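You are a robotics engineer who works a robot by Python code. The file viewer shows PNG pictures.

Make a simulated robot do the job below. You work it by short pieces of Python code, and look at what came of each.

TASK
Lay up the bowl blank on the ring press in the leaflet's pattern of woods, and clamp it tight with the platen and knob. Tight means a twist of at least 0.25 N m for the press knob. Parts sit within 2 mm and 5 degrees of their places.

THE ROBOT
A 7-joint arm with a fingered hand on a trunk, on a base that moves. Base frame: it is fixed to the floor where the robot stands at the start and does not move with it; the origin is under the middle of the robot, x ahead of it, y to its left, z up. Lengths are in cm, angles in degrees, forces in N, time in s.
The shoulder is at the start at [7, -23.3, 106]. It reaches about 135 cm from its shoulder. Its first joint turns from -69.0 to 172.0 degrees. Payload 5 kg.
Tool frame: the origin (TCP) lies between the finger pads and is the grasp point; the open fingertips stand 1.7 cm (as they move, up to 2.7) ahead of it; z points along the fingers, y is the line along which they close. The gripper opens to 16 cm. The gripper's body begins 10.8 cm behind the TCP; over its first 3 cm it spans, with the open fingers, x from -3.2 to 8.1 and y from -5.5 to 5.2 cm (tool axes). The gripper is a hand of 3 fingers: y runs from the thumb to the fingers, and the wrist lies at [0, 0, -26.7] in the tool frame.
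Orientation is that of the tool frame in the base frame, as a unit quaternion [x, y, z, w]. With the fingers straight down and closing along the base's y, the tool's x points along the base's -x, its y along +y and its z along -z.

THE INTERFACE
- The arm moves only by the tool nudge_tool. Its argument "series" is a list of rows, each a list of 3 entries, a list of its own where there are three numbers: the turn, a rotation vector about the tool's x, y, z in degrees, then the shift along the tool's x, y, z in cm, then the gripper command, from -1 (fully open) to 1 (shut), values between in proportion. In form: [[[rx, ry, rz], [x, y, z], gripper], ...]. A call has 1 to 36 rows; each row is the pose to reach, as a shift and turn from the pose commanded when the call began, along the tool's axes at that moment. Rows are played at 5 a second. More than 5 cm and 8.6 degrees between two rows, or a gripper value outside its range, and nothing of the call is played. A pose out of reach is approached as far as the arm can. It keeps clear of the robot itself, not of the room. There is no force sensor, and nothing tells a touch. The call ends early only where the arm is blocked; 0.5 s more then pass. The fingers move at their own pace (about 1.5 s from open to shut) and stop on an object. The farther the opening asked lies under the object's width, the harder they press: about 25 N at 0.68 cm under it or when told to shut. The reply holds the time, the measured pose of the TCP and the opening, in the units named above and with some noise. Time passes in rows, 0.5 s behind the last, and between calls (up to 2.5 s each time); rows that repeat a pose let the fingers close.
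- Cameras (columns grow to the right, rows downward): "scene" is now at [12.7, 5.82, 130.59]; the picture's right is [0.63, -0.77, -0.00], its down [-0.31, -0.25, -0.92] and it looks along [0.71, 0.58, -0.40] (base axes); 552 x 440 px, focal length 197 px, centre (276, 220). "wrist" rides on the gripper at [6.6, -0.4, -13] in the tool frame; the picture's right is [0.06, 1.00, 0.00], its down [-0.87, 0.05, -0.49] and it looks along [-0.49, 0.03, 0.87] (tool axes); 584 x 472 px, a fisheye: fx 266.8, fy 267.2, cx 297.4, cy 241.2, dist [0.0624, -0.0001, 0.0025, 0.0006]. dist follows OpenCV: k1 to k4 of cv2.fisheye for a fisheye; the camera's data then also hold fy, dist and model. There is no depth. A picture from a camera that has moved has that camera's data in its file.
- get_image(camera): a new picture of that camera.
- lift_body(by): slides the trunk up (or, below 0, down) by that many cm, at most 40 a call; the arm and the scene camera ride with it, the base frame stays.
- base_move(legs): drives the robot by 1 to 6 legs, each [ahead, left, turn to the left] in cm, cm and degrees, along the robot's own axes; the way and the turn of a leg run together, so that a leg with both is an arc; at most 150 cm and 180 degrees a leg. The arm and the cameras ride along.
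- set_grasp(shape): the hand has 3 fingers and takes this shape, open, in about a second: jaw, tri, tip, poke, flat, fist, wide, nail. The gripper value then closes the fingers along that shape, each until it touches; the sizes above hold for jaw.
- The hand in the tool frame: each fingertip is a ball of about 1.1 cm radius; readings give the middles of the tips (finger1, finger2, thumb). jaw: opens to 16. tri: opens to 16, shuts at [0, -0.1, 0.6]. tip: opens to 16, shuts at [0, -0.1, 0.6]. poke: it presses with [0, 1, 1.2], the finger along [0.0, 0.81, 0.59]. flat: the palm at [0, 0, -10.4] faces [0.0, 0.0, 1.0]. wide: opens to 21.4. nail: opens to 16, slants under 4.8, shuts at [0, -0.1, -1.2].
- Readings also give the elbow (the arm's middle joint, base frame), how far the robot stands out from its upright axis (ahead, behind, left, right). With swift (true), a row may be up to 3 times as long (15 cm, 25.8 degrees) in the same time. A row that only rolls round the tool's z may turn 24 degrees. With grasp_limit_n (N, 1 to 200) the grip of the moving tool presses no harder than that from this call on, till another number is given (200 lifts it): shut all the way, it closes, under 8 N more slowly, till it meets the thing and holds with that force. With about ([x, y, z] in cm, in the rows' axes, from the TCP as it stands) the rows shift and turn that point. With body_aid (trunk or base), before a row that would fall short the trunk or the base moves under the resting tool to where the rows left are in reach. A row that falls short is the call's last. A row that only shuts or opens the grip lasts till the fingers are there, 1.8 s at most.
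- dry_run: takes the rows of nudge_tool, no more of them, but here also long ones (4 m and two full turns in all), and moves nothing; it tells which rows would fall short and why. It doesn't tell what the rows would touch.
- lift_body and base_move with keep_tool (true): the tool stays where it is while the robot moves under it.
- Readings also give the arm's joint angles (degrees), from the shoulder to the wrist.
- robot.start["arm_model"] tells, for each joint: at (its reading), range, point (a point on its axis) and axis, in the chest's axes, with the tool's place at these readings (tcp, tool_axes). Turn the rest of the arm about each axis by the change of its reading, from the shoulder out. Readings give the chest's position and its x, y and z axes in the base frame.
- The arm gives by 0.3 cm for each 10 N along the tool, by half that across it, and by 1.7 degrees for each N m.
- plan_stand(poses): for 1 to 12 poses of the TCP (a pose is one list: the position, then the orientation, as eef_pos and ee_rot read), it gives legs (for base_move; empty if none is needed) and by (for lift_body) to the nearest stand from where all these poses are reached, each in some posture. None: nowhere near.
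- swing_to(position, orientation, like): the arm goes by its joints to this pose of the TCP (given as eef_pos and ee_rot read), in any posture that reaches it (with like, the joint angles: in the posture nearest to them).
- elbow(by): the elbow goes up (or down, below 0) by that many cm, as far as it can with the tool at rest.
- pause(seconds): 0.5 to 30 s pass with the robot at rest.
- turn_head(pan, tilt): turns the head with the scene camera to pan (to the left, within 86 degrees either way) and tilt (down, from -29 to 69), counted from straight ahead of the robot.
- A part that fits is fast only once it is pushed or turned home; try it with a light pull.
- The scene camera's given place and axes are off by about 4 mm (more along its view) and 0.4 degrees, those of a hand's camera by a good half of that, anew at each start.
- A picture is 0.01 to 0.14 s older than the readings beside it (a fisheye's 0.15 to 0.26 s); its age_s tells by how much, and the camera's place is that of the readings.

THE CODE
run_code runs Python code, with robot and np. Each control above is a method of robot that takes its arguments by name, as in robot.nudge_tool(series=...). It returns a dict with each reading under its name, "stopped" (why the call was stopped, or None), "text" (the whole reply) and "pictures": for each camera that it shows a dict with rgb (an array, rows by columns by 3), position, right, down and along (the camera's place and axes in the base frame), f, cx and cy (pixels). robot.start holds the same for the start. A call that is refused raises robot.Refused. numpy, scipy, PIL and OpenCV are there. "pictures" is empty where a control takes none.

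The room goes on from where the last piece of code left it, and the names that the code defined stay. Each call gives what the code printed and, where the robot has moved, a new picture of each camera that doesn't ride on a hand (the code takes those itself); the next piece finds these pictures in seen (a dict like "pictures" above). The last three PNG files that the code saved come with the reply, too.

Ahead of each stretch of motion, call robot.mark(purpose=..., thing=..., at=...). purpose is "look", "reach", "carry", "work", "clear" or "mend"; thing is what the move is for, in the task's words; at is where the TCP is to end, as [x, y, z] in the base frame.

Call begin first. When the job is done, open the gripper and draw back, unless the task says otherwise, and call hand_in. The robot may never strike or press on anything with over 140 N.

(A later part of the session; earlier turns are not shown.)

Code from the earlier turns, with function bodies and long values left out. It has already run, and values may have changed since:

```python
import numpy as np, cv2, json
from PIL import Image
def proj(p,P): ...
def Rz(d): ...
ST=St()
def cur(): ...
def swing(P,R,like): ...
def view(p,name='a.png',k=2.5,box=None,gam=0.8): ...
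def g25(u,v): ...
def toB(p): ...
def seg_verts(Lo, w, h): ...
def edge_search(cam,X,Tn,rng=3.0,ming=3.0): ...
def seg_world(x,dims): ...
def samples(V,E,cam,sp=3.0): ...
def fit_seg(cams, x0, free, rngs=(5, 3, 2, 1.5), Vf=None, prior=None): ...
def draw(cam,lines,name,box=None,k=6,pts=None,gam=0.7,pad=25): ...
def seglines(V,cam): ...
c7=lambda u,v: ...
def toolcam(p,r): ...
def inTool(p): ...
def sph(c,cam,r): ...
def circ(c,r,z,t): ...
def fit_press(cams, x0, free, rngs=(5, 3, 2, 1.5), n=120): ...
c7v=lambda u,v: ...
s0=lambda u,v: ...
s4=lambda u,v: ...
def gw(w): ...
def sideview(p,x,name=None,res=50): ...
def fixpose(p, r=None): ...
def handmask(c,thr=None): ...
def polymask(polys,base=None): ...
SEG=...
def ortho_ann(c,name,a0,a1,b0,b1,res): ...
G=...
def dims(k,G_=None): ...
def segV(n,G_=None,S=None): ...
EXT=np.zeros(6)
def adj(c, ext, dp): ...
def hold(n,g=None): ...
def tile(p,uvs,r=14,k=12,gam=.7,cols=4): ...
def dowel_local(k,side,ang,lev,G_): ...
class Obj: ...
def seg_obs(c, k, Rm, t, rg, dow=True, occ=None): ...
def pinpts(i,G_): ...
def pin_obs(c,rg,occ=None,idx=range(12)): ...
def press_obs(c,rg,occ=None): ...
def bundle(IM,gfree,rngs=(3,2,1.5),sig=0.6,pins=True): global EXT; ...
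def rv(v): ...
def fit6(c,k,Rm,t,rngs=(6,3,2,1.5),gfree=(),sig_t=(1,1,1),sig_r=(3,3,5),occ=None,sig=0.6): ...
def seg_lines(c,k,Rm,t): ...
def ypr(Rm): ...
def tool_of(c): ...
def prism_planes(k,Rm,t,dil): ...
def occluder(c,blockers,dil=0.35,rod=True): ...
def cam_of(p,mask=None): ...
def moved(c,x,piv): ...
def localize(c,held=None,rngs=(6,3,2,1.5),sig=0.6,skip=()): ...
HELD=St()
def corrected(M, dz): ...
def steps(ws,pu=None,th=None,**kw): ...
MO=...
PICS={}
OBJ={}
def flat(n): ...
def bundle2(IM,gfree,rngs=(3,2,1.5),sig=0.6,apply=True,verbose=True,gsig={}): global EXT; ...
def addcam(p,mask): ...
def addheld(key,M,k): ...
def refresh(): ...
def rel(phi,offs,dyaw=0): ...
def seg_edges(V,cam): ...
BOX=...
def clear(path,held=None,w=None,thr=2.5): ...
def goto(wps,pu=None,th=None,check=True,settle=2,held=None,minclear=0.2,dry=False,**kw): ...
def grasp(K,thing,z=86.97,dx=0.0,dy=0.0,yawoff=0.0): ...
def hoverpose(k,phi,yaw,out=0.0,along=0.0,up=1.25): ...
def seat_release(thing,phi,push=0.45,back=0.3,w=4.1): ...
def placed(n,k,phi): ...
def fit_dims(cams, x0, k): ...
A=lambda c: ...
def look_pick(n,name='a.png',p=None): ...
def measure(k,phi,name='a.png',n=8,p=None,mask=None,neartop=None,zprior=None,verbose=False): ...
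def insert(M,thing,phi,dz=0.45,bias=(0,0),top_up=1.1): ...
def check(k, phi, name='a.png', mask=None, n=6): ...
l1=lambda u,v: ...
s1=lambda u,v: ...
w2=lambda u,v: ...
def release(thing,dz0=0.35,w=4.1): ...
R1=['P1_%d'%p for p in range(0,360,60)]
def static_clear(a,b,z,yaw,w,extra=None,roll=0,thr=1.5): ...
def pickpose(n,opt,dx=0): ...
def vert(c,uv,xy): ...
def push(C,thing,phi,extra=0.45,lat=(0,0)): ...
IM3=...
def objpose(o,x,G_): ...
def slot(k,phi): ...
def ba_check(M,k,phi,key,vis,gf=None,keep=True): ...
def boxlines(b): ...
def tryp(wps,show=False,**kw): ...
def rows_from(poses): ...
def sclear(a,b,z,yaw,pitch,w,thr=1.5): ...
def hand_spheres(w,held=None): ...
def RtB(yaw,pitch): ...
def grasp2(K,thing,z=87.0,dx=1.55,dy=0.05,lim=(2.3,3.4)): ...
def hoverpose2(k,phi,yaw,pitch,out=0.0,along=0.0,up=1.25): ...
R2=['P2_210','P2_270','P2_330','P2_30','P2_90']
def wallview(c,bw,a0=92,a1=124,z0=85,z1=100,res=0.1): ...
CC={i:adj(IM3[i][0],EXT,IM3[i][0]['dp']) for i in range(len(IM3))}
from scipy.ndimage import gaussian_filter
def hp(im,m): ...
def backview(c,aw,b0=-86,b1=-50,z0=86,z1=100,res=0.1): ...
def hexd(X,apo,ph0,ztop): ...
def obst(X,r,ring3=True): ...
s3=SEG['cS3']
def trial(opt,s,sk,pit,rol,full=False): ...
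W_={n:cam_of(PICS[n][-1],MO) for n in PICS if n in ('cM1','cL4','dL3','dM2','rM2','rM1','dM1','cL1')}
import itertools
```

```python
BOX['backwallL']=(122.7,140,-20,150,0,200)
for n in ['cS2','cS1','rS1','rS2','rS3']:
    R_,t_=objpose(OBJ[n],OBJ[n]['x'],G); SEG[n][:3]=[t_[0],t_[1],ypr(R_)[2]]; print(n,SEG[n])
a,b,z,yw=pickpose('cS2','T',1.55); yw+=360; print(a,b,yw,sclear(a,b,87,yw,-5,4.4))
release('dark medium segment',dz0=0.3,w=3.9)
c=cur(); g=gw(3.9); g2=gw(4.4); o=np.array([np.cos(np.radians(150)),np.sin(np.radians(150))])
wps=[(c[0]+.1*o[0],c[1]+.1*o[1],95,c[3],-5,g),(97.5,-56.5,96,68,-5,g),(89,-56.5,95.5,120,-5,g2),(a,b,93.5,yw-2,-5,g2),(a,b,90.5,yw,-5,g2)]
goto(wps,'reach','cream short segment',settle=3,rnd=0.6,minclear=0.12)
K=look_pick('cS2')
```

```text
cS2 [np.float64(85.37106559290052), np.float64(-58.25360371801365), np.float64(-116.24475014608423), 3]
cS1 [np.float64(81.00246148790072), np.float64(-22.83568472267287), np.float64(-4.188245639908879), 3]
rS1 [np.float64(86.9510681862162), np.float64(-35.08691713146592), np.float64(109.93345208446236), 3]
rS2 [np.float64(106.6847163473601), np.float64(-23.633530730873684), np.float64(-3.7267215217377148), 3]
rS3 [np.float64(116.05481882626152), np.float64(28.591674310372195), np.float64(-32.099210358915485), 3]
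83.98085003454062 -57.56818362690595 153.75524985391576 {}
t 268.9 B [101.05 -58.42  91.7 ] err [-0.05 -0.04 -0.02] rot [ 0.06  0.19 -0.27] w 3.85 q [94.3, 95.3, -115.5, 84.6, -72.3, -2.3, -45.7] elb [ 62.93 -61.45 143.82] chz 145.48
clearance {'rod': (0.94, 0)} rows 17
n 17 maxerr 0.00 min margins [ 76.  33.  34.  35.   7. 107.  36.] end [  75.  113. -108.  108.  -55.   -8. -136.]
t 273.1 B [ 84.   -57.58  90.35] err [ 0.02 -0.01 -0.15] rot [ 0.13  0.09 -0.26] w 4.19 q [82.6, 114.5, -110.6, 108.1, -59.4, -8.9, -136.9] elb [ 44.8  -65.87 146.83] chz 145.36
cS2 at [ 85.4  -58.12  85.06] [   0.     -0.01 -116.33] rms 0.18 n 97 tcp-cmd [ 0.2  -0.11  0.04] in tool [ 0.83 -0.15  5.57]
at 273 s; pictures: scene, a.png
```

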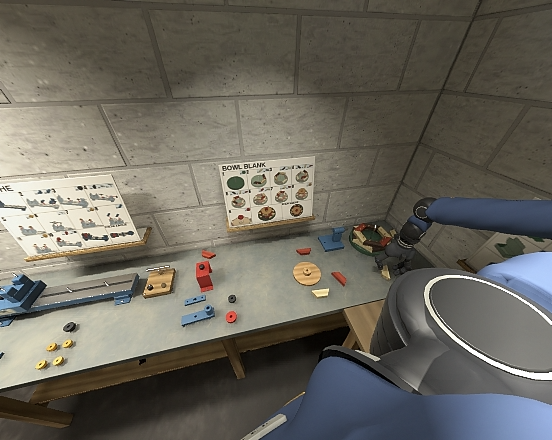

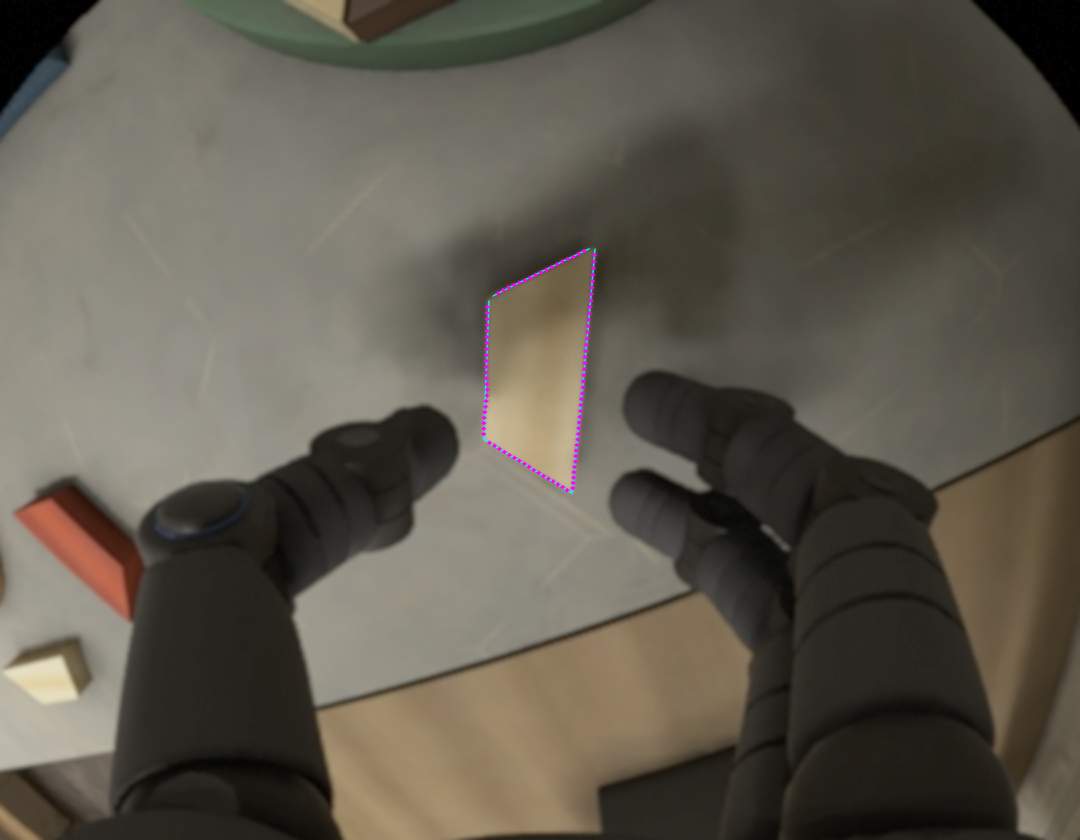

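```python
grasp2(K,'cream short segment',z=86.98,dx=1.65,dy=0.03)
h=hoverpose2(3,180,90,-5,out=0.35,along=0.0,up=1.4); print(h)
c=cur()
wps=[(c[0],c[1],90.5,c[3],-5,1),(87,-58.5,94.5,135,-5,1),(94,-61,96,100,-5,1),(h[0]-1.0,h[1],96,90,-5,1),h]
goto(wps,'carry','cream short segment',held=3,settle=3,rnd=0.6,minclear=0.15)
M=measure(3,180)
```

```text
clearance {} rows 5
t 275.5 B [ 83.68 -57.28  87.06] err [-0.05 -0.02  0.08] rot [ 0.09  0.25 -0.15] w 2.76 q [83.6, 112.7, -116.3, 106.6, -54.8, -10.0, -137.3] elb [ 46.14 -65.86 146.65] chz 145.74
width 2.76 [[1.51, 2.49, 0.64], [-1.54, 2.5, 0.65], [0.03, -2.4, 0.52]] held [1.49 0.05 1.87]
[np.float64(100.50904244247354), np.float64(-61.749739951021304), np.float64(94.93023960278273), np.float64(89.83214937316738), -5, 1.0]
clearance {'rod': (0.9, 13)} rows 14
n 14 maxerr 0.00 min margins [ 85.  33.  33.  36.  12. 105.  35.] end [ 78.  98. -99.  85. -71.  -2. -77.]
t 279.2 B [100.55 -61.69  95.  ] err [0.04 0.06 0.07] rot [-0.03 -0.03 -0.06] w 2.68 q [85.8, 98.7, -104.1, 85.4, -72.8, -3.2, -77.4] elb [ 60.06 -62.72 144.87] chz 145.44
   neartop False [1.43 0.11 1.83] [0.43 0.05] rms 0.262 n 74
   neartop True [1.48 0.1  1.78] [-0.69  0.2 ] rms 0.279 n 78
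held [1.43 0.11 1.83] False | cam [ 0.22  0.05 -0.1   0.01 -0.02  0.18] rms 0.34 n 517 | tcp-cmd [ 0.28 -0.12 -0.04] tcp over seat 3.14
  off slot (out,along,up) [ 0.18 -0.06  1.44] tilt/yaw [0.42 0.07 1.25]
at 279 s; pictures: scene, a.png
```

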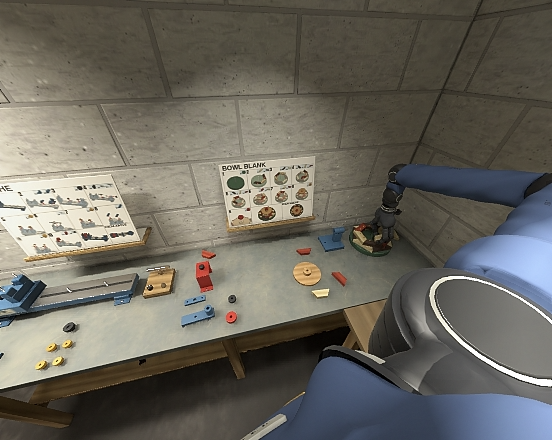

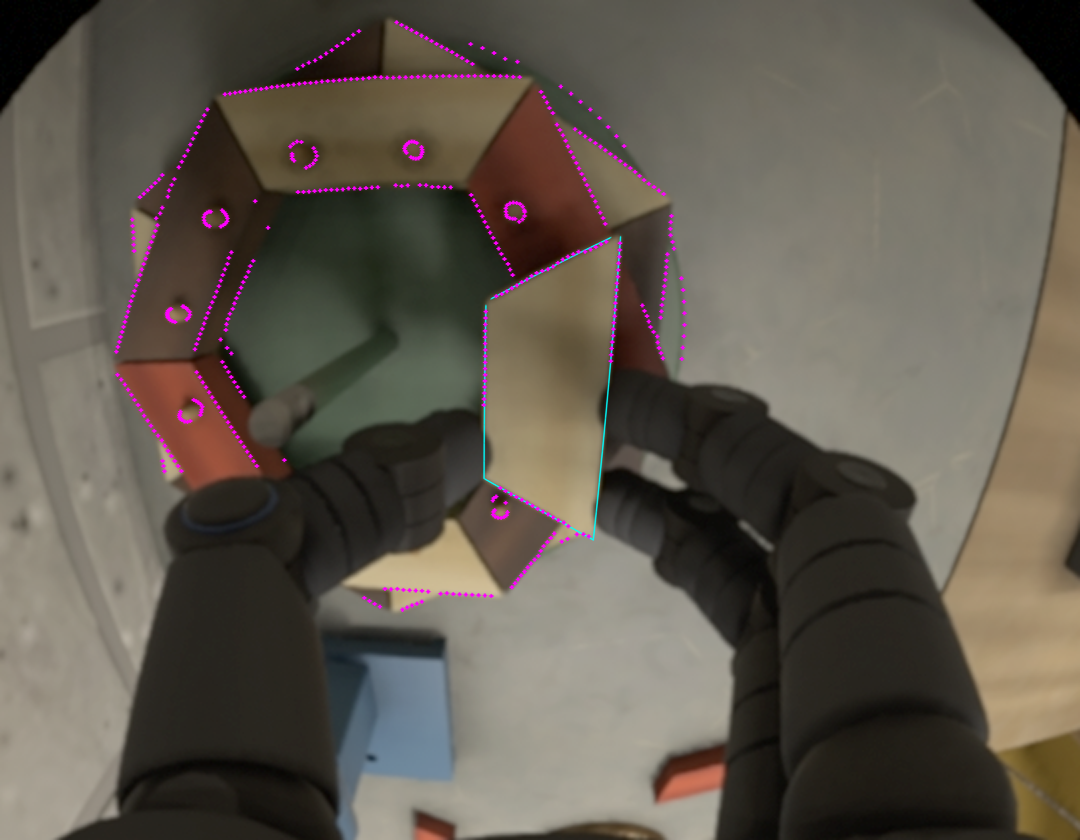

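```python
o=ba_check(M,3,180,'h180',R2+R1)
c=adj(IM3[-1][0],EXT,IM3[-1][0]['dp']); Pt,Rt=tool_of(c)
for nt in (False,True):
    c['neartop']=nt; Rm,t,i1=fit6(c,3,Rt@HELD.R,Pt+Rt@HELD.t,sig_t=(.5,.5,.12),sig_r=(1.0,0.7,3)); Rs,ts=slot(3,180)
    print(nt,Rs.T@(t-ts),ypr(Rs.T@Rm),Rt.T@(t-Pt),i1['rms'])
draw(c,seg_lines(c,3,Rm,t),'a.png',box=(230,100,370,290),k=6,gam=0.7,pts=i1['m'])
```

```text
rms 0.267 {'zt': '85.15±0.18', 'h1': '1.69±0.01', 'h3': '1.68±0.01', 'w1': '3.02±0.01', 'w3': '3.21±0.01', 'L1': '11.44±0.02', 'L3': '8.42±0.02', 'pa': '106.63±0.02', 'pb': '-63.54±0.02', 'pz': '87.85±0.18', 'pR': '11.50±0.02', 'pr': '9.03±0.02', 'pth': '14.85±0.10', 'ph': '0.90±0.02', 'ds1': '2.12±0.00', 'du1': '-0.60±0.00', 'dh': '0.84±0.01', 'dr': '0.27±0.00', 'ap1': '8.52±0.02', 'seat': '0.27±0.01', 'L2': '10.08±0.02', 'w2': '3.22±0.01', 'h2': '1.74±0.01', 'ds2': '1.74±0.00', 'du2': '-0.70±0.00', 'ap2': '7.23±0.02', 'gap': '0.10±0.02'}
ext [-0.09 -0.04  0.   -0.05  0.05 -0.15] [0.02 0.02 0.18 0.03 0.05 0.08]
dp [ 0.23  0.07 -0.06  0.03  0.07  0.13]
BA off slot [ 0.18 -0.1   1.49] [0.69 0.   1.25] held [1.43 0.1  1.82] rms 0.26
P2_210 [-0.05 -0.01  0.    0.13  0.28 -0.22]
P2_270 [-0.03 -0.03  0.02  0.06  0.31  0.43]
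P2_330 [-0.04 -0.01 -0.02 -0.07  0.21  0.18]
P2_30 [ 0.03  0.04 -0.01 -0.01  0.22 -0.05]
P2_90 [ 0.06 -0.04  0.01  0.08 -0.12 -0.19]
P2_150 [ 0.03 -0.03 -0.    0.05  0.08 -0.19]
P1_0 [-0.02  0.    0.01  0.05 -0.41  0.  ]
P1_60 [ 0.02  0.01  0.01 -0.1   0.26  0.22]
P1_120 [ 0.03 -0.01  0.02 -0.15 -0.2   0.07]
P1_180 [-0.01 -0.03 -0.03 -0.18  0.16  0.11]
P1_240 [ 0.    0.01 -0.01  0.28  0.   -0.25]
P1_300 [-0.02 -0.01 -0.   -0.01  0.08  0.04]
False [ 0.18 -0.1   1.49] [0.69 0.   1.25] [1.43 0.1  1.82] 0.25677854823508767
True [ 0.17 -0.05  1.55] [-0.57  0.16  1.  ] [1.48 0.08 1.76] 0.28025133402492514
at 279 s; pictures: a.png
```

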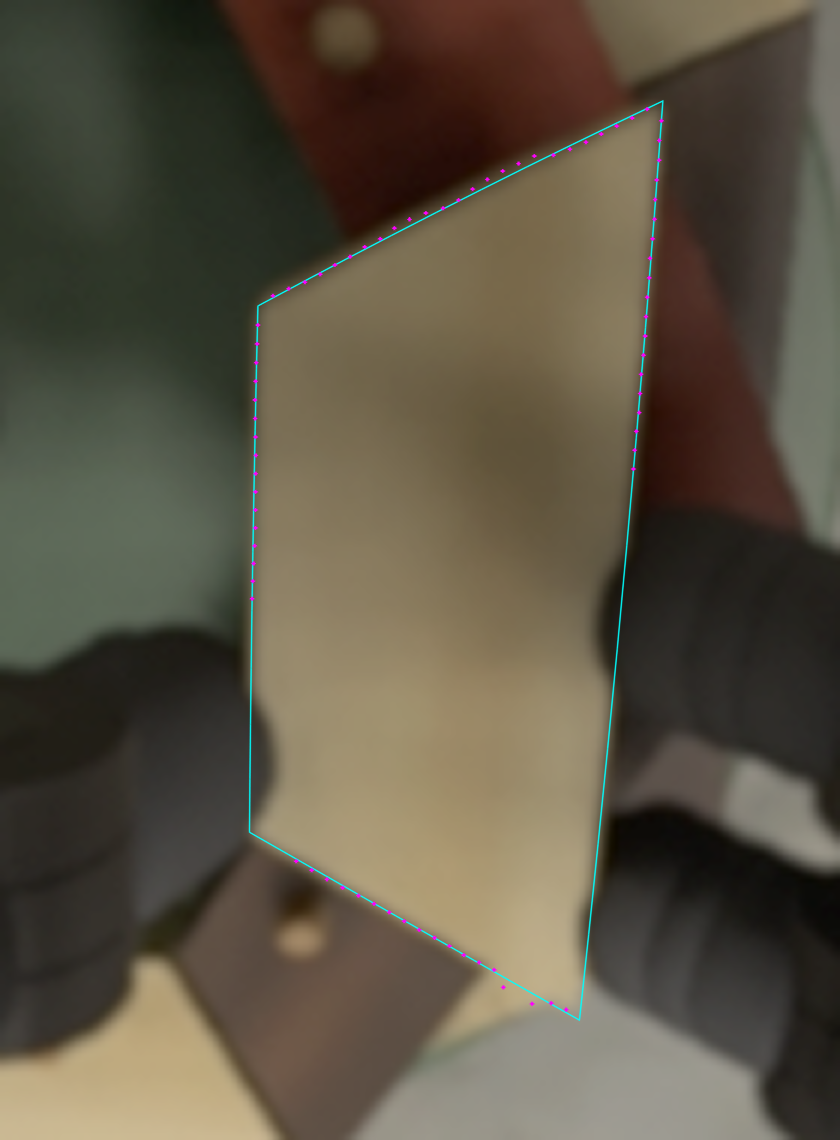

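```python
M['e'][2]=1.12
insert(M,'cream short segment',180,bias=(0.04,0.015),top_up=1.2,dz=0.42)
G['ap3']=5.82
C=check(3,180)
```

```text
t 281.3 B [100.76 -61.78  93.92] err [0.08 0.05 0.01] rot [0.03 0.08 0.18] w 2.69 q [85.0, 98.2, -104.8, 84.7, -71.4, -2.7, -76.5] elb [ 60.22 -62.5  144.93] chz 145.44
cam [ 0.15 -0.13  0.01 -0.12  0.11 -0.21] rms 0.33 | tcp-cmd [ 0.16 -0.15 -0.  ] | rigid [0.12 0.04 0.46] | refit [0.1  0.06 0.51] [ 0.79 -0.06  0.21] rms 0.12
at 281 s; pictures: scene, a.png
```

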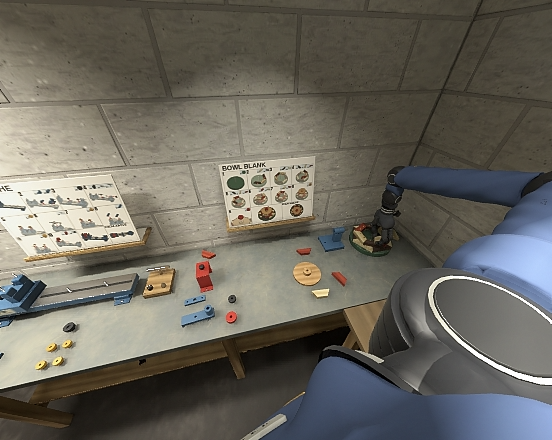

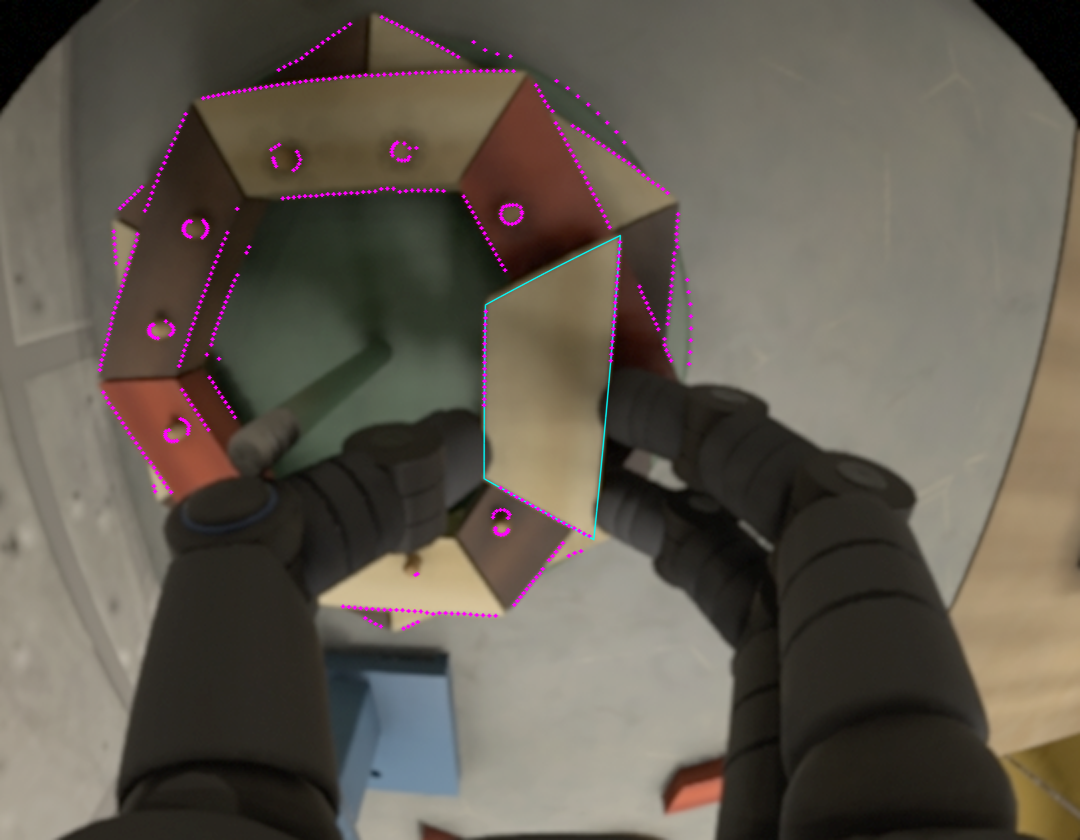

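```python
push(C,'cream short segment',180,extra=0.38,lat=(-0.03,-0.01))
C=check(3,180)
```

```text
t 282.7 B [100.65 -61.76  93.52] err [-0.06  0.06  0.45] rot [0.15 0.38 0.06] w 2.7 q [84.4, 97.8, -105.3, 84.2, -70.7, -2.2, -76.6] elb [ 60.87 -62.47 144.92] chz 145.38
cam [ 0.06 -0.03 -0.08 -0.06 -0.03 -0.17] rms 0.33 | tcp-cmd [-0.   -0.13  0.28] | rigid [ 0.25  0.   -0.1 ] | refit [0.08 0.04 0.07] [ 0.81 -0.26  1.35] rms 0.24
at 283 s; pictures: scene, a.png
```

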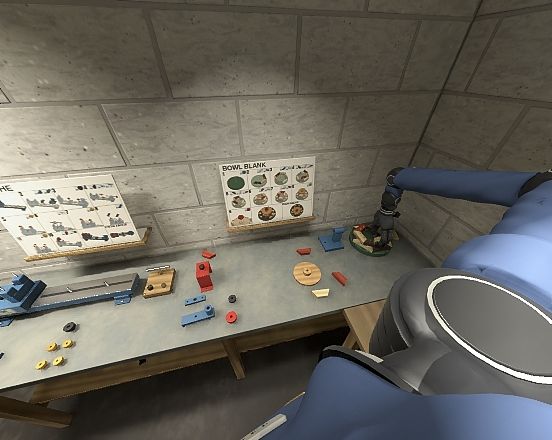

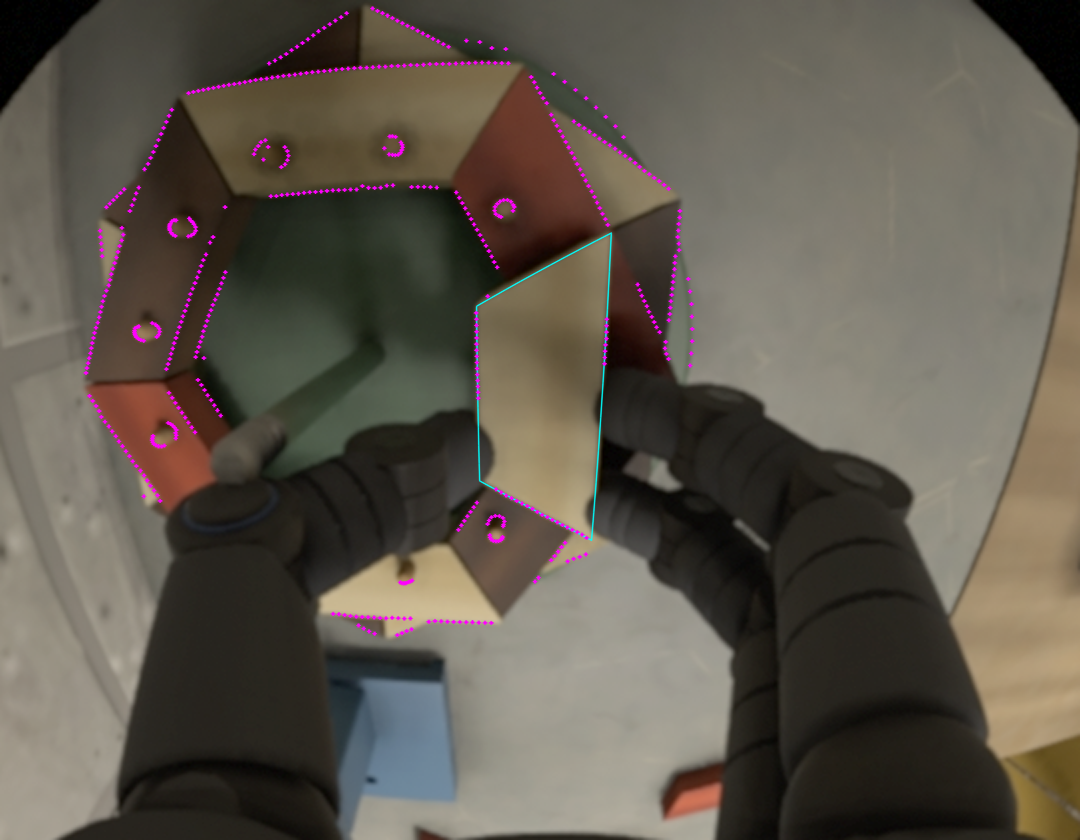

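```python
c=C['c']; Rs,ts=slot(3,180)
for nt in (False,True):
    c['neartop']=nt; Rm,t,i1=fit6(c,3,Rs,ts+Rs@[0.05,0,0],rngs=(5,3,2,1.5),sig_t=(.5,.5,.3),sig_r=(2,2,3))
    print(nt,Rs.T@(t-ts),ypr(Rs.T@Rm),i1['rms'],i1['sd'])
draw(c,seg_lines(c,3,Rm,t),'a.png',box=(220,100,370,290),k=6,gam=0.7,pts=i1['m'])
print(ST.last['fingertips'])
```

```text
False [0.09 0.02 0.04] [ 1.29 -0.56  1.41] 0.1771837326979611 [0.03 0.02 0.05 0.99 1.13 0.29]
True [0.05 0.07 0.12] [-0.32  0.52  1.26] 0.18099413244134702 [0.04 0.02 0.04 0.58 1.36 0.27]
[[1.53, 2.27, 0.56], [-1.48, 2.32, 0.39], [0.02, -2.15, 0.37]]
at 283 s; pictures: a.png
```

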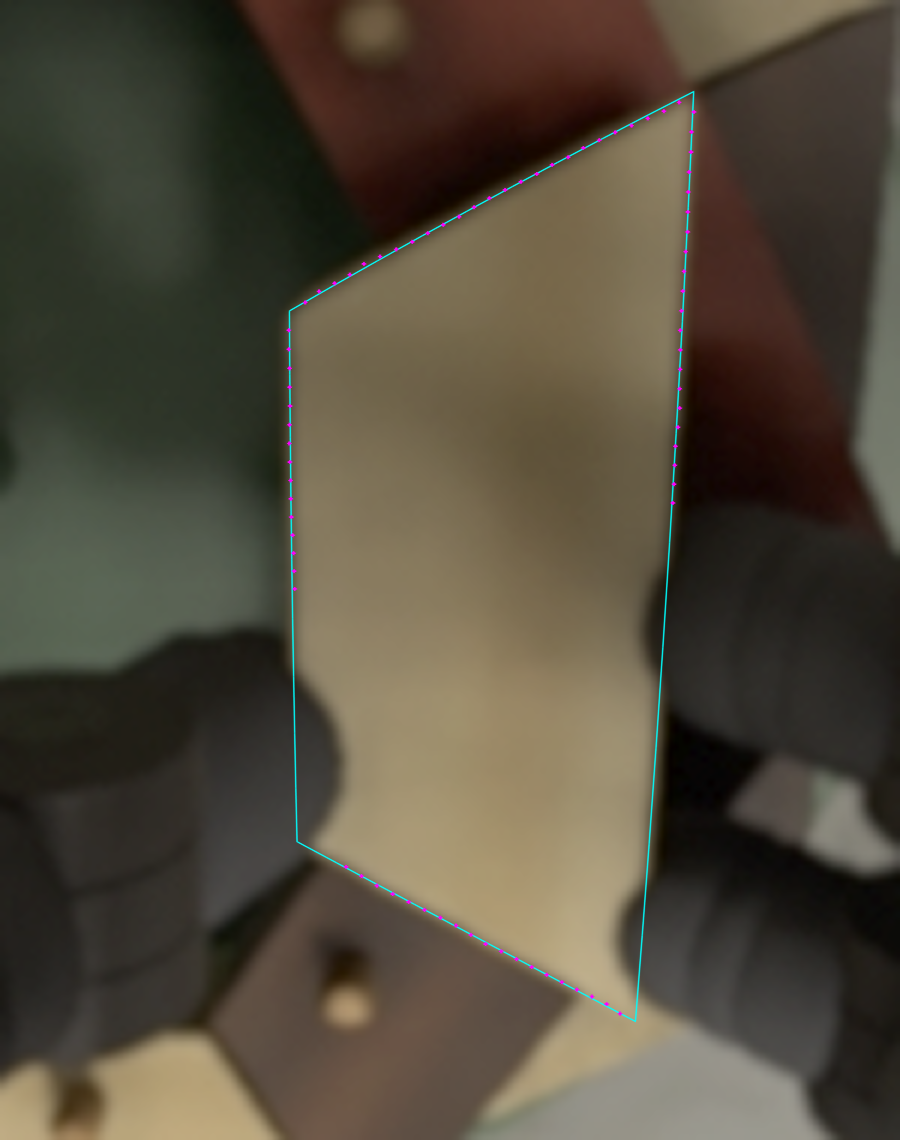

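```python
placed('cS2',3,180); R3=['P3_180']
a,b,z,yw=pickpose('rS3','T',1.6); yw+=360; print(a,b,yw,[sclear(a,b,zz,yw,-5,4.0,thr=2.5) for zz in (87,90.5,94,97)])
release('cream short segment',dz0=0.45,w=3.9)
c=cur(); g=gw(3.9); g2=gw(4.3)
wps=[(c[0]-.1,c[1],96.3,c[3],-5,g),(96,-59,97,92,-3,g),(90,-42,97,110,0,g),(88,-15,97,150,0,g),(91,10,97.5,195,0,g),(104,20,98,228,-5,g),(a-1,b-1.5,96,yw,-5,g),(a,b,93,yw,-5,g),(a,b,90.5,yw,-5,g)]
goto(wps,dry=True,settle=3,rnd=0.6,minclear=0.12)
```

```text
115.2045997789471 27.23626751845187 237.90078964108451 [{'backwallL': 0.69}, {'backwallL': 0.69}, {'backwallL': 0.69}, {'backwallL': 0.69}]
t 284.2 B [100.71 -61.74  93.54] err [0.   0.08 0.02] rot [0.03 0.08 0.18] w 3.92 q [84.4, 98.0, -105.0, 84.6, -70.8, -2.6, -76.4] elb [ 60.64 -62.47 144.67] chz 145.37
clearance {'shelf': (0.37, 23), 'red': (2.05, 23), 'backwallL': (0.7, 26), 'rod': (0.53, 0)} rows 30
n 30 maxerr 0.00 min margins [ 72.  43.  19.  16.   5. 103.  12.] end [  96.   26. -128.   77.  -52.   10. -158.]
at 284 s; pictures: scene
```

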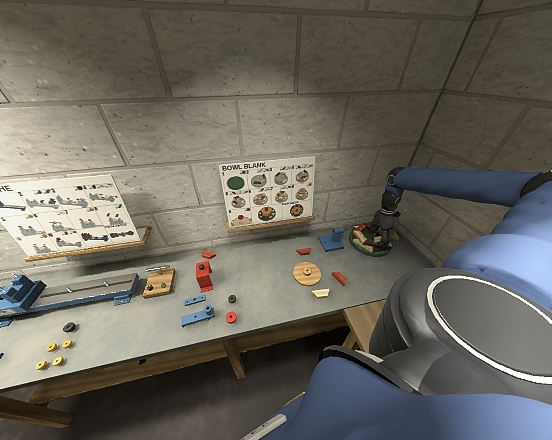

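```python
wps=[(c[0]-.1,c[1],96.3,c[3],-5,g),(96,-59,97,92,-3,g),(90,-42,97,110,0,g),(88,-15,97,150,0,g),(90,10,98,195,0,g),(99,22,99.5,226,-3,g),(109,26,99,yw-2,-5,g),(a-0.5,b,95.5,yw,-5,g),(a,b,93,yw,-5,g),(a,b,90.5,yw,-5,g)]
goto(wps,'reach','red short segment',settle=3,rnd=0.6,minclear=0.45)
K=look_pick('rS3')
```

```text
clearance {'redknob': (0.92, 23), 'backwallL': (0.7, 27), 'rod': (0.53, 0)} rows 31
n 31 maxerr 0.00 min margins [ 71.  43.  19.  15.   5. 103.  13.] end [  96.   26. -128.   78.  -52.   11. -158.]
t 290.9 B [115.06  27.19  90.55] err [-0.14 -0.04  0.05] rot [ 0.09  0.06 -0.05] w 3.98 q [90.3, 29.8, -115.3, 77.7, -60.6, 3.8, -163.0] elb [ 96.71 -10.84 144.27] chz 145.7
rS3 at [116.03  28.56  85.25] [  0.     0.01 -32.  ] rms 0.15 n 99 tcp-cmd [ 0.2  -0.01  0.15] in tool [ 0.99 -0.16  5.51]
at 291 s; pictures: scene, a.png
```

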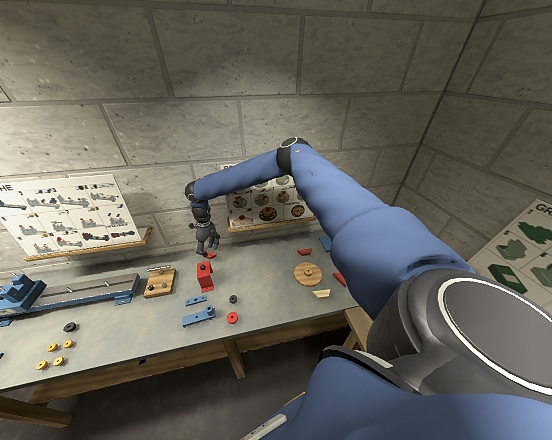

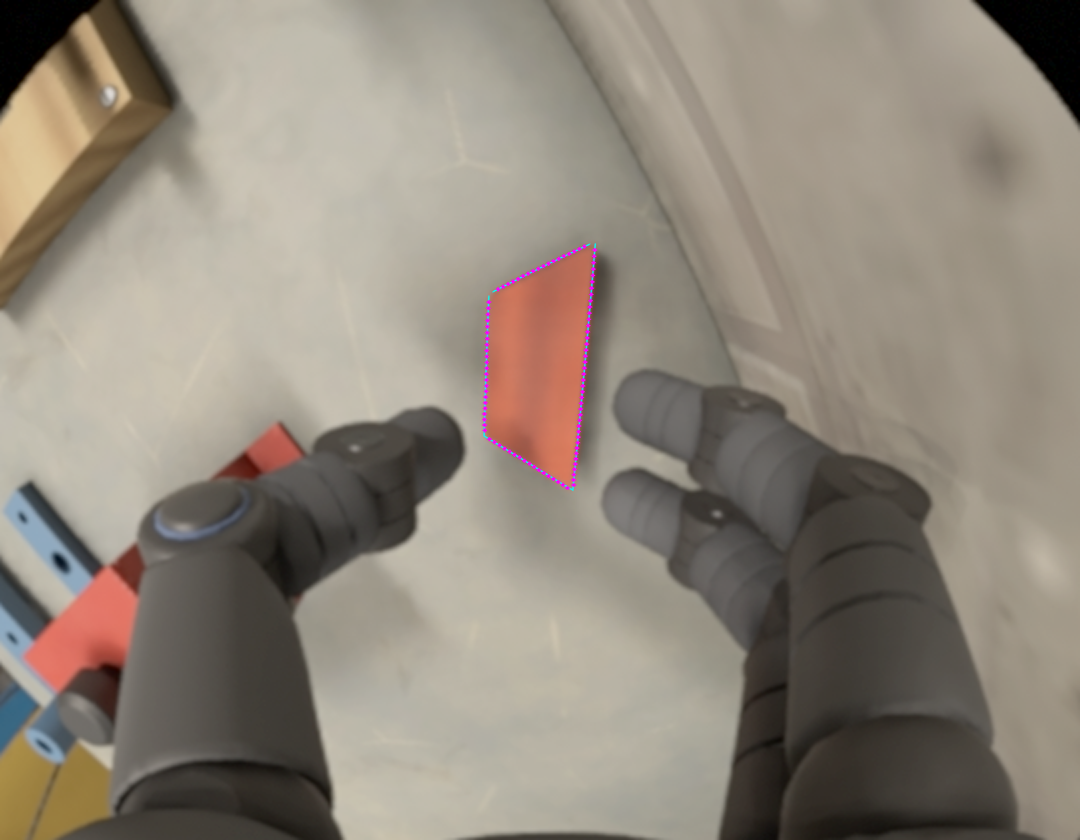

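```python
grasp2(K,'red short segment',z=87.0,dx=1.62,dy=0.0)
h=hoverpose2(3,240,150,-5,out=0.4,along=0.25,up=1.4); print(h)
c=cur(); o=np.array([np.cos(np.radians(240)),np.sin(np.radians(240))])
wps=[(c[0]-.1,c[1],91,c[3],-5,1),(c[0]-1,c[1],95.8,c[3],-5,1),(109,26,99.3,236,-5,1),(99,21,99.7,226,-3,1),(90,9,98,212,0,1),(88,-15,97,192,0,1),(89,-42,97,170,0,1),(94,-64,97,155,-4,1),(h[0]+1.2*o[0],h[1]+1.2*o[1],97,150,-5,1),h]
goto(wps,'carry','red short segment',held=3,settle=3,rnd=0.6,minclear=0.3)
M=measure(3,240)
```

```text
clearance {'backwallL': (0.73, 0)} rows 5
t 293.3 B [114.91  27.17  87.1 ] err [-0.07 -0.02  0.1 ] rot [ 0.07  0.17 -0.19] w 2.9 q [87.9, 29.2, -115.8, 76.1, -58.6, 2.8, -163.6] elb [ 96.56 -10.25 142.12] chz 145.7
width 2.9 [[1.53, 2.3, 0.64], [-1.52, 2.28, 0.59], [-0.04, -2.58, 0.38]] held [1.46 0.05 1.88]
[np.float64(102.29261021203446), np.float64(-68.06798852316102), np.float64(94.95340176703654), np.float64(149.84753517391042), -5, 1.0]
clearance {'redknob': (1.76, 5), 'backwallL': (1.1, 0), 'rod': (0.64, 32)} rows 33
n 33 maxerr 0.00 min margins [ 61.  38.  18.  15.   5. 104.   9.] end [  85.  100. -105.   77.  -66.    3. -146.]
t 300.9 B [102.2  -68.01  94.9 ] err [-0.09  0.06 -0.05] rot [-0.21 -0.07  0.06] w 2.83 q [95.6, 100.9, -111.6, 77.5, -69.6, -0.7, -147.3] elb [ 58.   -63.11 143.25] chz 145.28
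   neartop False [ 1.52 -0.1   1.97] [-0.45  0.31] rms 0.215 n 73
   neartop True [ 1.54 -0.09  1.94] [-1.43  0.1 ] rms 0.238 n 78
held [ 1.52 -0.1   1.97] False | cam [ 0.07 -0.08 -0.17 -0.03  0.08  0.13] rms 0.33 n 467 | tcp-cmd [ 0.17 -0.23 -0.05] tcp over seat 3.15
  off slot (out,along,up) [0.27 0.48 1.33] tilt/yaw [-0.51  0.25  0.4 ]
at 301 s; pictures: scene, a.png
```

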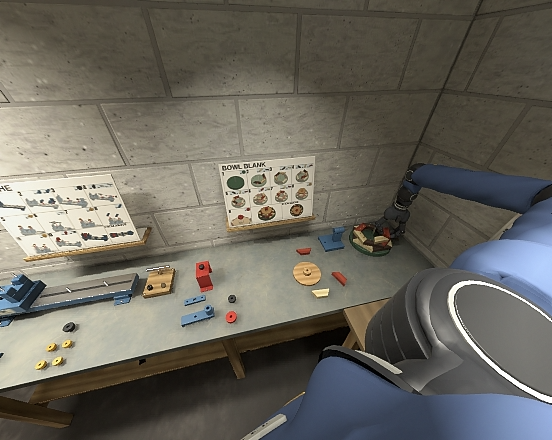

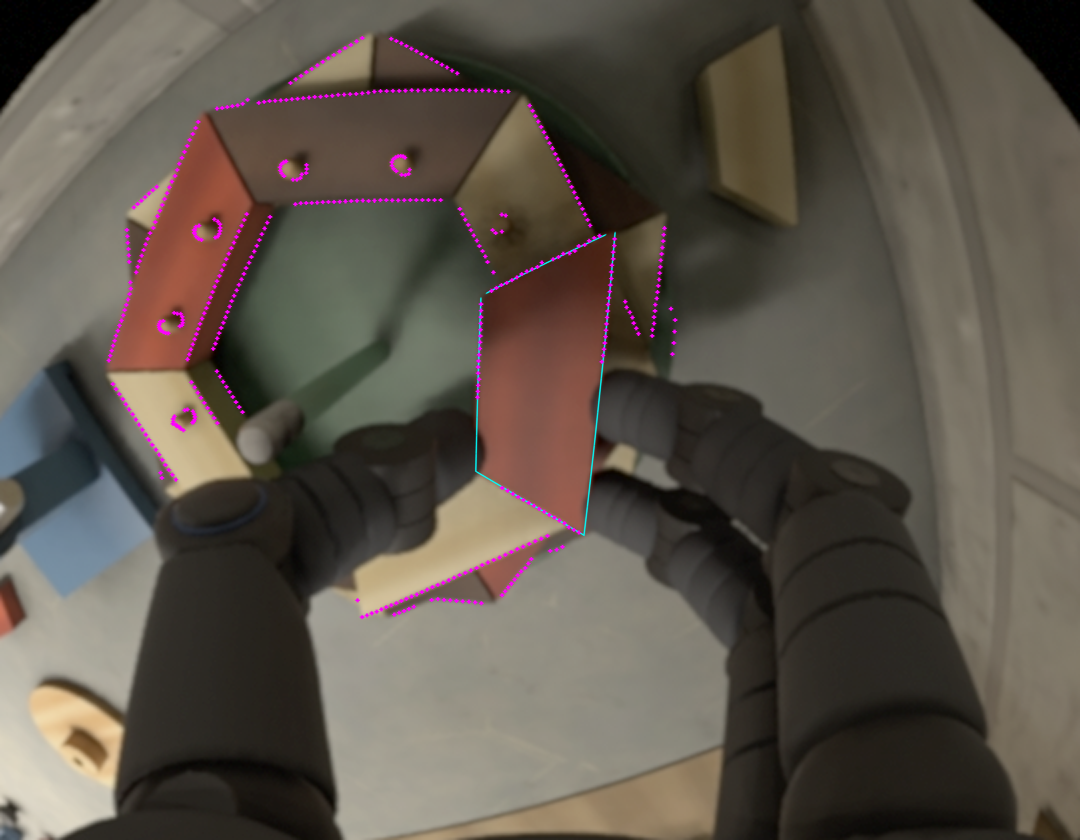

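```python
OBJ['P3_180']['sig']=np.array([.06,.06,.04,.4,.4,.8])
flat('cS3')
o=ba_check(M,3,240,'h240',R3+R2+R1+['cS3'])
d=(M['o']-o)[:2]/2; print(d)
assert np.abs(d).max()<0.06
insert(M,'red short segment',240,bias=(0.03+d[0],0.02+d[1]),top_up=1.2,dz=0.42)
C=check(3,240)
```

```text
rms 0.266 {'zt': '85.15±0.18', 'h1': '1.69±0.01', 'h3': '1.68±0.01', 'w1': '3.02±0.01', 'w3': '3.21±0.01', 'L1': '11.44±0.02', 'L3': '8.43±0.02', 'pa': '106.62±0.02', 'pb': '-63.54±0.02', 'pz': '87.84±0.18', 'pR': '11.50±0.02', 'pr': '9.03±0.02', 'pth': '14.84±0.10', 'ph': '0.90±0.02', 'ds1': '2.12±0.00', 'du1': '-0.60±0.00', 'dh': '0.84±0.01', 'dr': '0.27±0.00', 'ap1': '8.52±0.02', 'seat': '0.27±0.01', 'L2': '10.08±0.02', 'w2': '3.22±0.01', 'h2': '1.74±0.01', 'ds2': '1.74±0.00', 'du2': '-0.70±0.00', 'ap2': '7.23±0.02', 'gap': '0.10±0.01'}
ext [-0.09 -0.04  0.02 -0.05  0.04 -0.14] [0.02 0.02 0.18 0.03 0.05 0.08]
dp [ 0.05 -0.02 -0.15 -0.01  0.07 -0.08]
BA off slot [0.23 0.42 1.32] [-0.79  0.59  0.07] held [ 1.51 -0.11  2.01] rms 0.21
P3_180 [ 0.03  0.03 -0.   -0.1   0.04  1.28]
P2_210 [-0.05 -0.01  0.    0.13  0.29 -0.22]
P2_270 [-0.03 -0.03  0.02  0.04  0.28  0.39]
P2_330 [-0.04 -0.   -0.02 -0.06  0.15  0.22]
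P2_30 [ 0.03  0.04 -0.    0.08  0.22 -0.1 ]
P2_90 [ 0.06 -0.05  0.01  0.06 -0.24 -0.2 ]
P2_150 [ 0.02 -0.03 -0.01  0.    0.1  -0.17]
P1_0 [-0.02  0.    0.01  0.09 -0.43 -0.01]
P1_60 [ 0.01  0.    0.01 -0.09  0.28  0.2 ]
P1_120 [ 0.03 -0.01  0.02 -0.16 -0.21  0.07]
P1_180 [-0.01 -0.03 -0.03 -0.16  0.16  0.11]
P1_240 [ 0.    0.01 -0.01  0.27  0.   -0.25]
P1_300 [-0.02 -0.01 -0.   -0.    0.09  0.04]
cS3 [-0.03  0.03  0.    0.   -0.    0.12]
[0.02 0.03]
t 302.7 B [102.04 -67.6   94.12] err [-0.    0.05  0.07] rot [0.03 0.04 0.01] w 2.83 q [95.0, 100.8, -112.2, 78.2, -68.5, -0.6, -146.0] elb [ 57.99 -63.36 143.52] chz 145.28
cam [ 0.12 -0.03 -0.07  0.04  0.07  0.1 ] rms 0.33 | tcp-cmd [ 0.14 -0.2  -0.05] | rigid [0.04 0.01 0.43] | refit [0.05 0.01 0.37] [-0.65  0.26 -0.23] rms 0.19
at 303 s; pictures: scene, a.png
```

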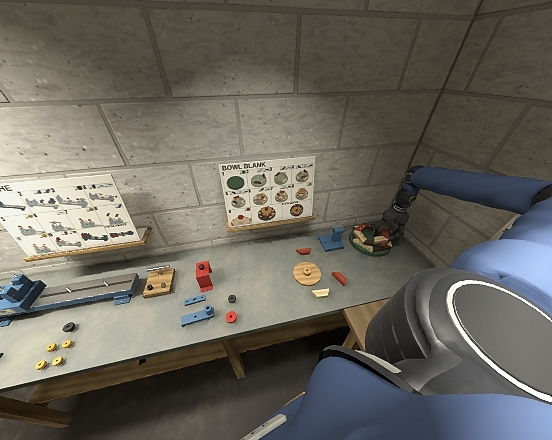

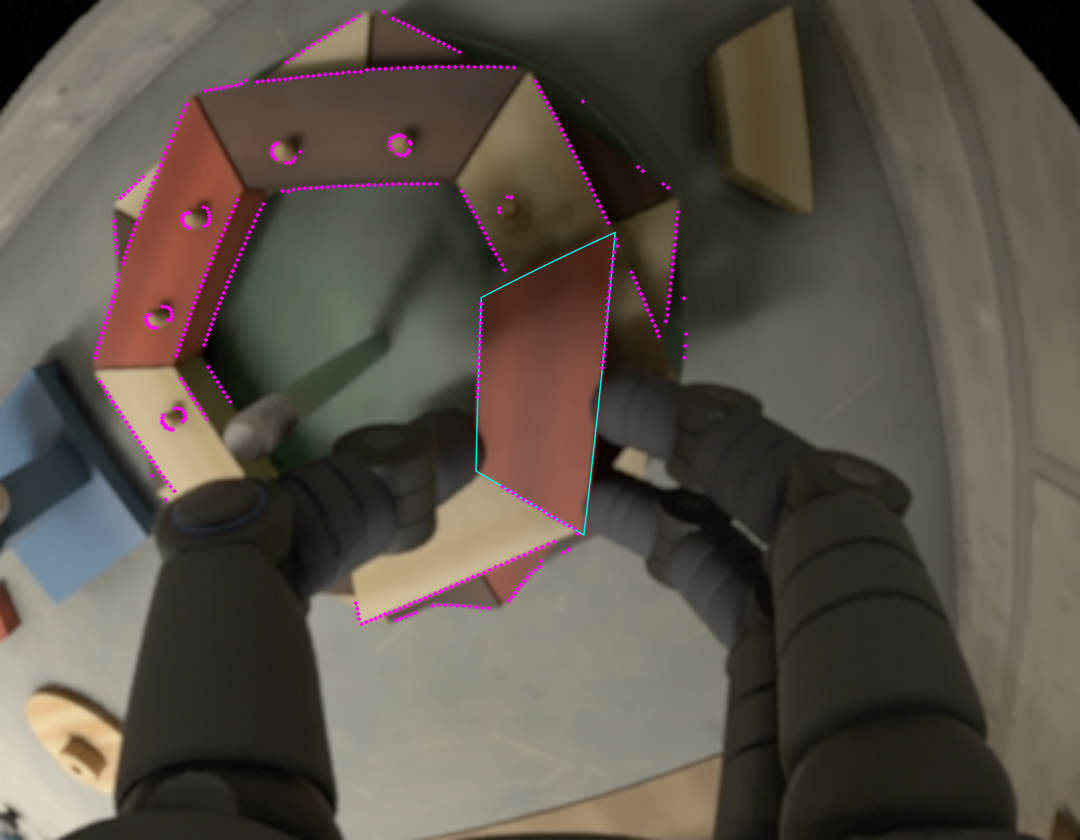

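```python
push(C,'red short segment',240,extra=0.3,lat=(0.0,0.0))
C=check(3,240)
```

```text
t 304.0 B [102.07 -67.83  93.55] err [ 0.03 -0.18  0.24] rot [-0.13  0.01  0.  ] w 2.84 q [94.5, 100.5, -112.9, 77.9, -67.4, -0.3, -145.9] elb [ 58.69 -63.02 143.31] chz 145.26
cam [ 0.08 -0.07 -0.11 -0.1   0.04  0.13] rms 0.33 | tcp-cmd [ 0.22 -0.19  0.16] | rigid [-0.    0.08 -0.08] | refit [-0.02 -0.07 -0.05] [-0.06  0.34 -0.17] rms 0.22
at 304 s; pictures: scene, a.png
```

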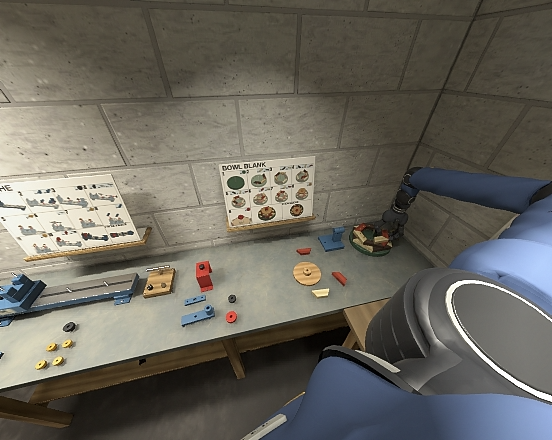

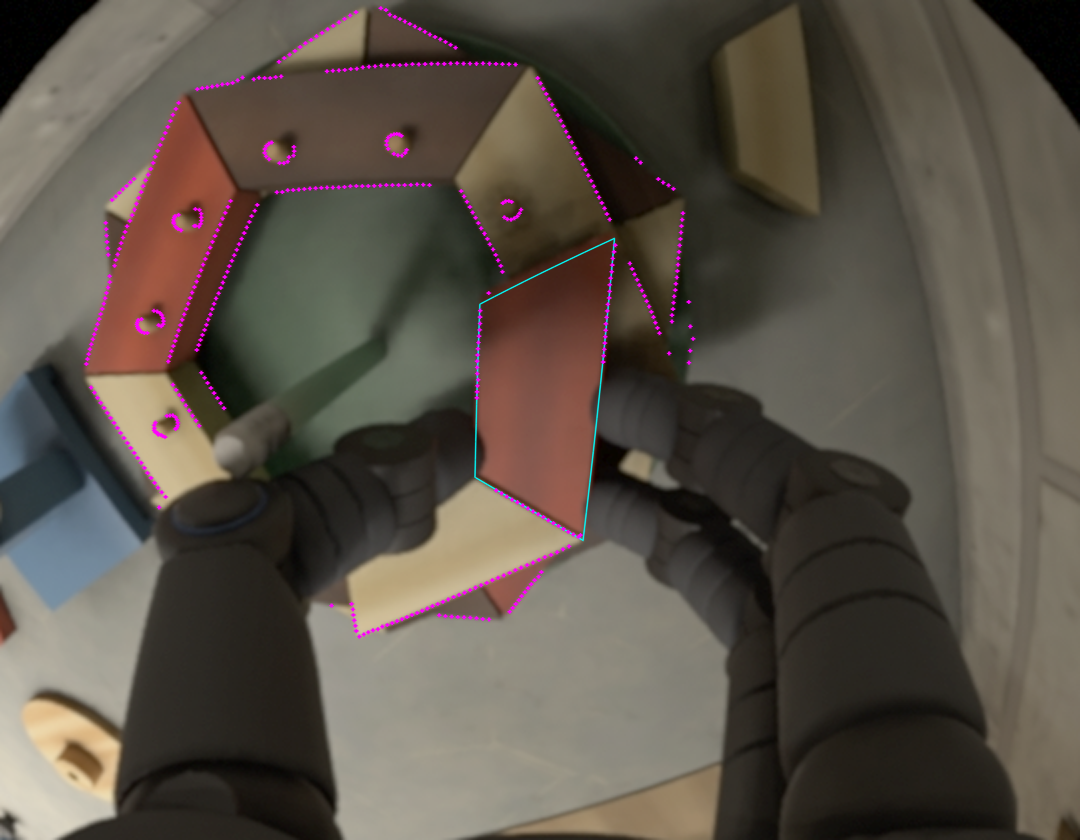

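```python
placed('rS3',3,240); R3.append('P3_240')
R_,t_=objpose(OBJ['cS3'],OBJ['cS3']['x'],G); SEG['cS3'][:3]=[t_[0],t_[1],ypr(R_)[2]]; s3=SEG['cS3']; print(s3)
def skewpose(s,sk,pit,margin=0.7,u=0.0):
    yaw=s3[2]-90+360+sk; sg=np.radians(abs(sk))
    t2=(3.05+2.2+margin+1.5*np.sin(sg))/np.cos(sg); w=t2-2.2
    # centre the gap: thumb and the nearer finger equally far from their faces
    u0=0.75*np.sin(sg)+u
    P=np.r_[np.array(s3[:2])+(Rz(s3[2])@[u0,s,0])[:2],87.0]
    Rt=RtB(yaw,pit); S=hand_spheres(w); D=obst(S[:,:3]@Rt.T+P,S[:,3])
    tips=(np.array([[1.5,w/2+1.05,.6],[-1.5,w/2+1.05,.6],[0,-w/2-1.15,.5]])@Rt.T+P-np.r_[s3[:2],0])@Rz(s3[2])
    return P,yaw,w,{k:round(float(v),2) for k,v in D.items()},tips[:,:2].round(2).tolist()
for sk in (-22,-26,-30,-34):
    for s in (-0.5,-1.0):
        for pit in (-5,-8):
            r_=skewpose(s,sk,pit); print(sk,s,pit,'w %.1f'%r_[2],r_[3],r_[4])
```

```text
[np.float64(108.38471590807376), np.float64(-80.69553102058043), np.float64(-108.53260193004064), 3]
-22 -0.5 -5 w 4.8 {'wall': -0.44, 'press': 1.89, 'r1': 2.31, 'r2': 1.98, 'r3': 4.26} [[4.07, -0.36], [2.95, -3.13], [-3.01, 0.87]]
-22 -0.5 -8 w 4.8 {'wall': -0.25, 'press': 1.81, 'r1': 2.11, 'r2': 1.79, 'r3': 3.99} [[4.08, -0.34], [2.97, -3.1], [-3.0, 0.9]]
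-22 -1.0 -5 w 4.8 {'wall': -0.28, 'press': 1.62, 'r1': 1.95, 'r2': 1.83, 'r3': 3.88} [[4.07, -0.86], [2.95, -3.63], [-3.01, 0.37]]
-22 -1.0 -8 w 4.8 {'wall': -0.09, 'press': 1.55, 'r1': 1.76, 'r2': 1.64, 'r3': 3.61} [[4.08, -0.84], [2.97, -3.6], [-3.0, 0.4]]
-26 -0.5 -5 w 5.2 {'wall': -0.28, 'press': 2.09, 'r1': 2.65, 'r2': 2.25, 'r3': 4.7} [[4.27, -0.7], [2.96, -3.39], [-3.0, 1.17]]
-26 -0.5 -8 w 5.2 {'wall': -0.08, 'press': 2.01, 'r1': 2.46, 'r2': 2.05, 'r3': 4.41} [[4.28, -0.68], [2.97, -3.35], [-2.99, 1.2]]
-26 -1.0 -5 w 5.2 {'wall': -0.12, 'press': 1.82, 'r1': 2.29, 'r2': 2.1, 'r3': 4.32} [[4.27, -1.2], [2.96, -3.89], [-3.0, 0.67]]
-26 -1.0 -8 w 5.2 {'wall': 0.08, 'press': 1.74, 'r1': 2.1, 'r2': 1.9, 'r3': 4.03} [[4.28, -1.18], [2.97, -3.85], [-2.99, 0.7]]
-30 -0.5 -5 w 5.5 {'wall': -0.09, 'press': 2.32, 'r1': 3.02, 'r2': 2.55, 'r3': 5.15} [[4.45, -1.07], [2.96, -3.66], [-3.0, 1.5]]
-30 -0.5 -8 w 5.5 {'wall': 0.12, 'press': 2.24, 'r1': 2.82, 'r2': 2.33, 'r3': 4.81} [[4.47, -1.05], [2.98, -3.62], [-2.98, 1.52]]
-30 -1.0 -5 w 5.5 {'wall': 0.06, 'press': 2.04, 'r1': 2.66, 'r2': 2.39, 'r3': 4.78} [[4.45, -1.57], [2.96, -4.16], [-3.0, 1.0]]
-30 -1.0 -8 w 5.5 {'wall': 0.28, 'press': 1.96, 'r1': 2.46, 'r2': 2.18, 'r3': 4.43} [[4.47, -1.55], [2.98, -4.12], [-2.98, 1.02]]
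-34 -0.5 -5 w 6.0 {'wall': 0.1, 'press': 2.57, 'r1': 3.41, 'r2': 2.86, 'r3': 5.59} [[4.64, -1.48], [2.97, -3.96], [-2.99, 1.85]]
-34 -0.5 -8 w 6.0 {'wall': 0.35, 'press': 2.49, 'r1': 3.2, 'r2': 2.63, 'r3': 5.23} [[4.65, -1.46], [2.99, -3.92], [-2.98, 1.88]]
-34 -1.0 -5 w 6.0 {'wall': 0.26, 'press': 2.28, 'r1': 3.04, 'r2': 2.71, 'r3': 5.22} [[4.64, -1.98], [2.97, -4.46], [-2.99, 1.35]]
-34 -1.0 -8 w 6.0 {'wall': 0.51, 'press': 2.2, 'r1': 2.84, 'r2': 2.48, 'r3': 4.85} [[4.65, -1.96], [2.99, -4.42], [-2.98, 1.38]]
at 304 s; pictures: none, as the robot has not moved
```

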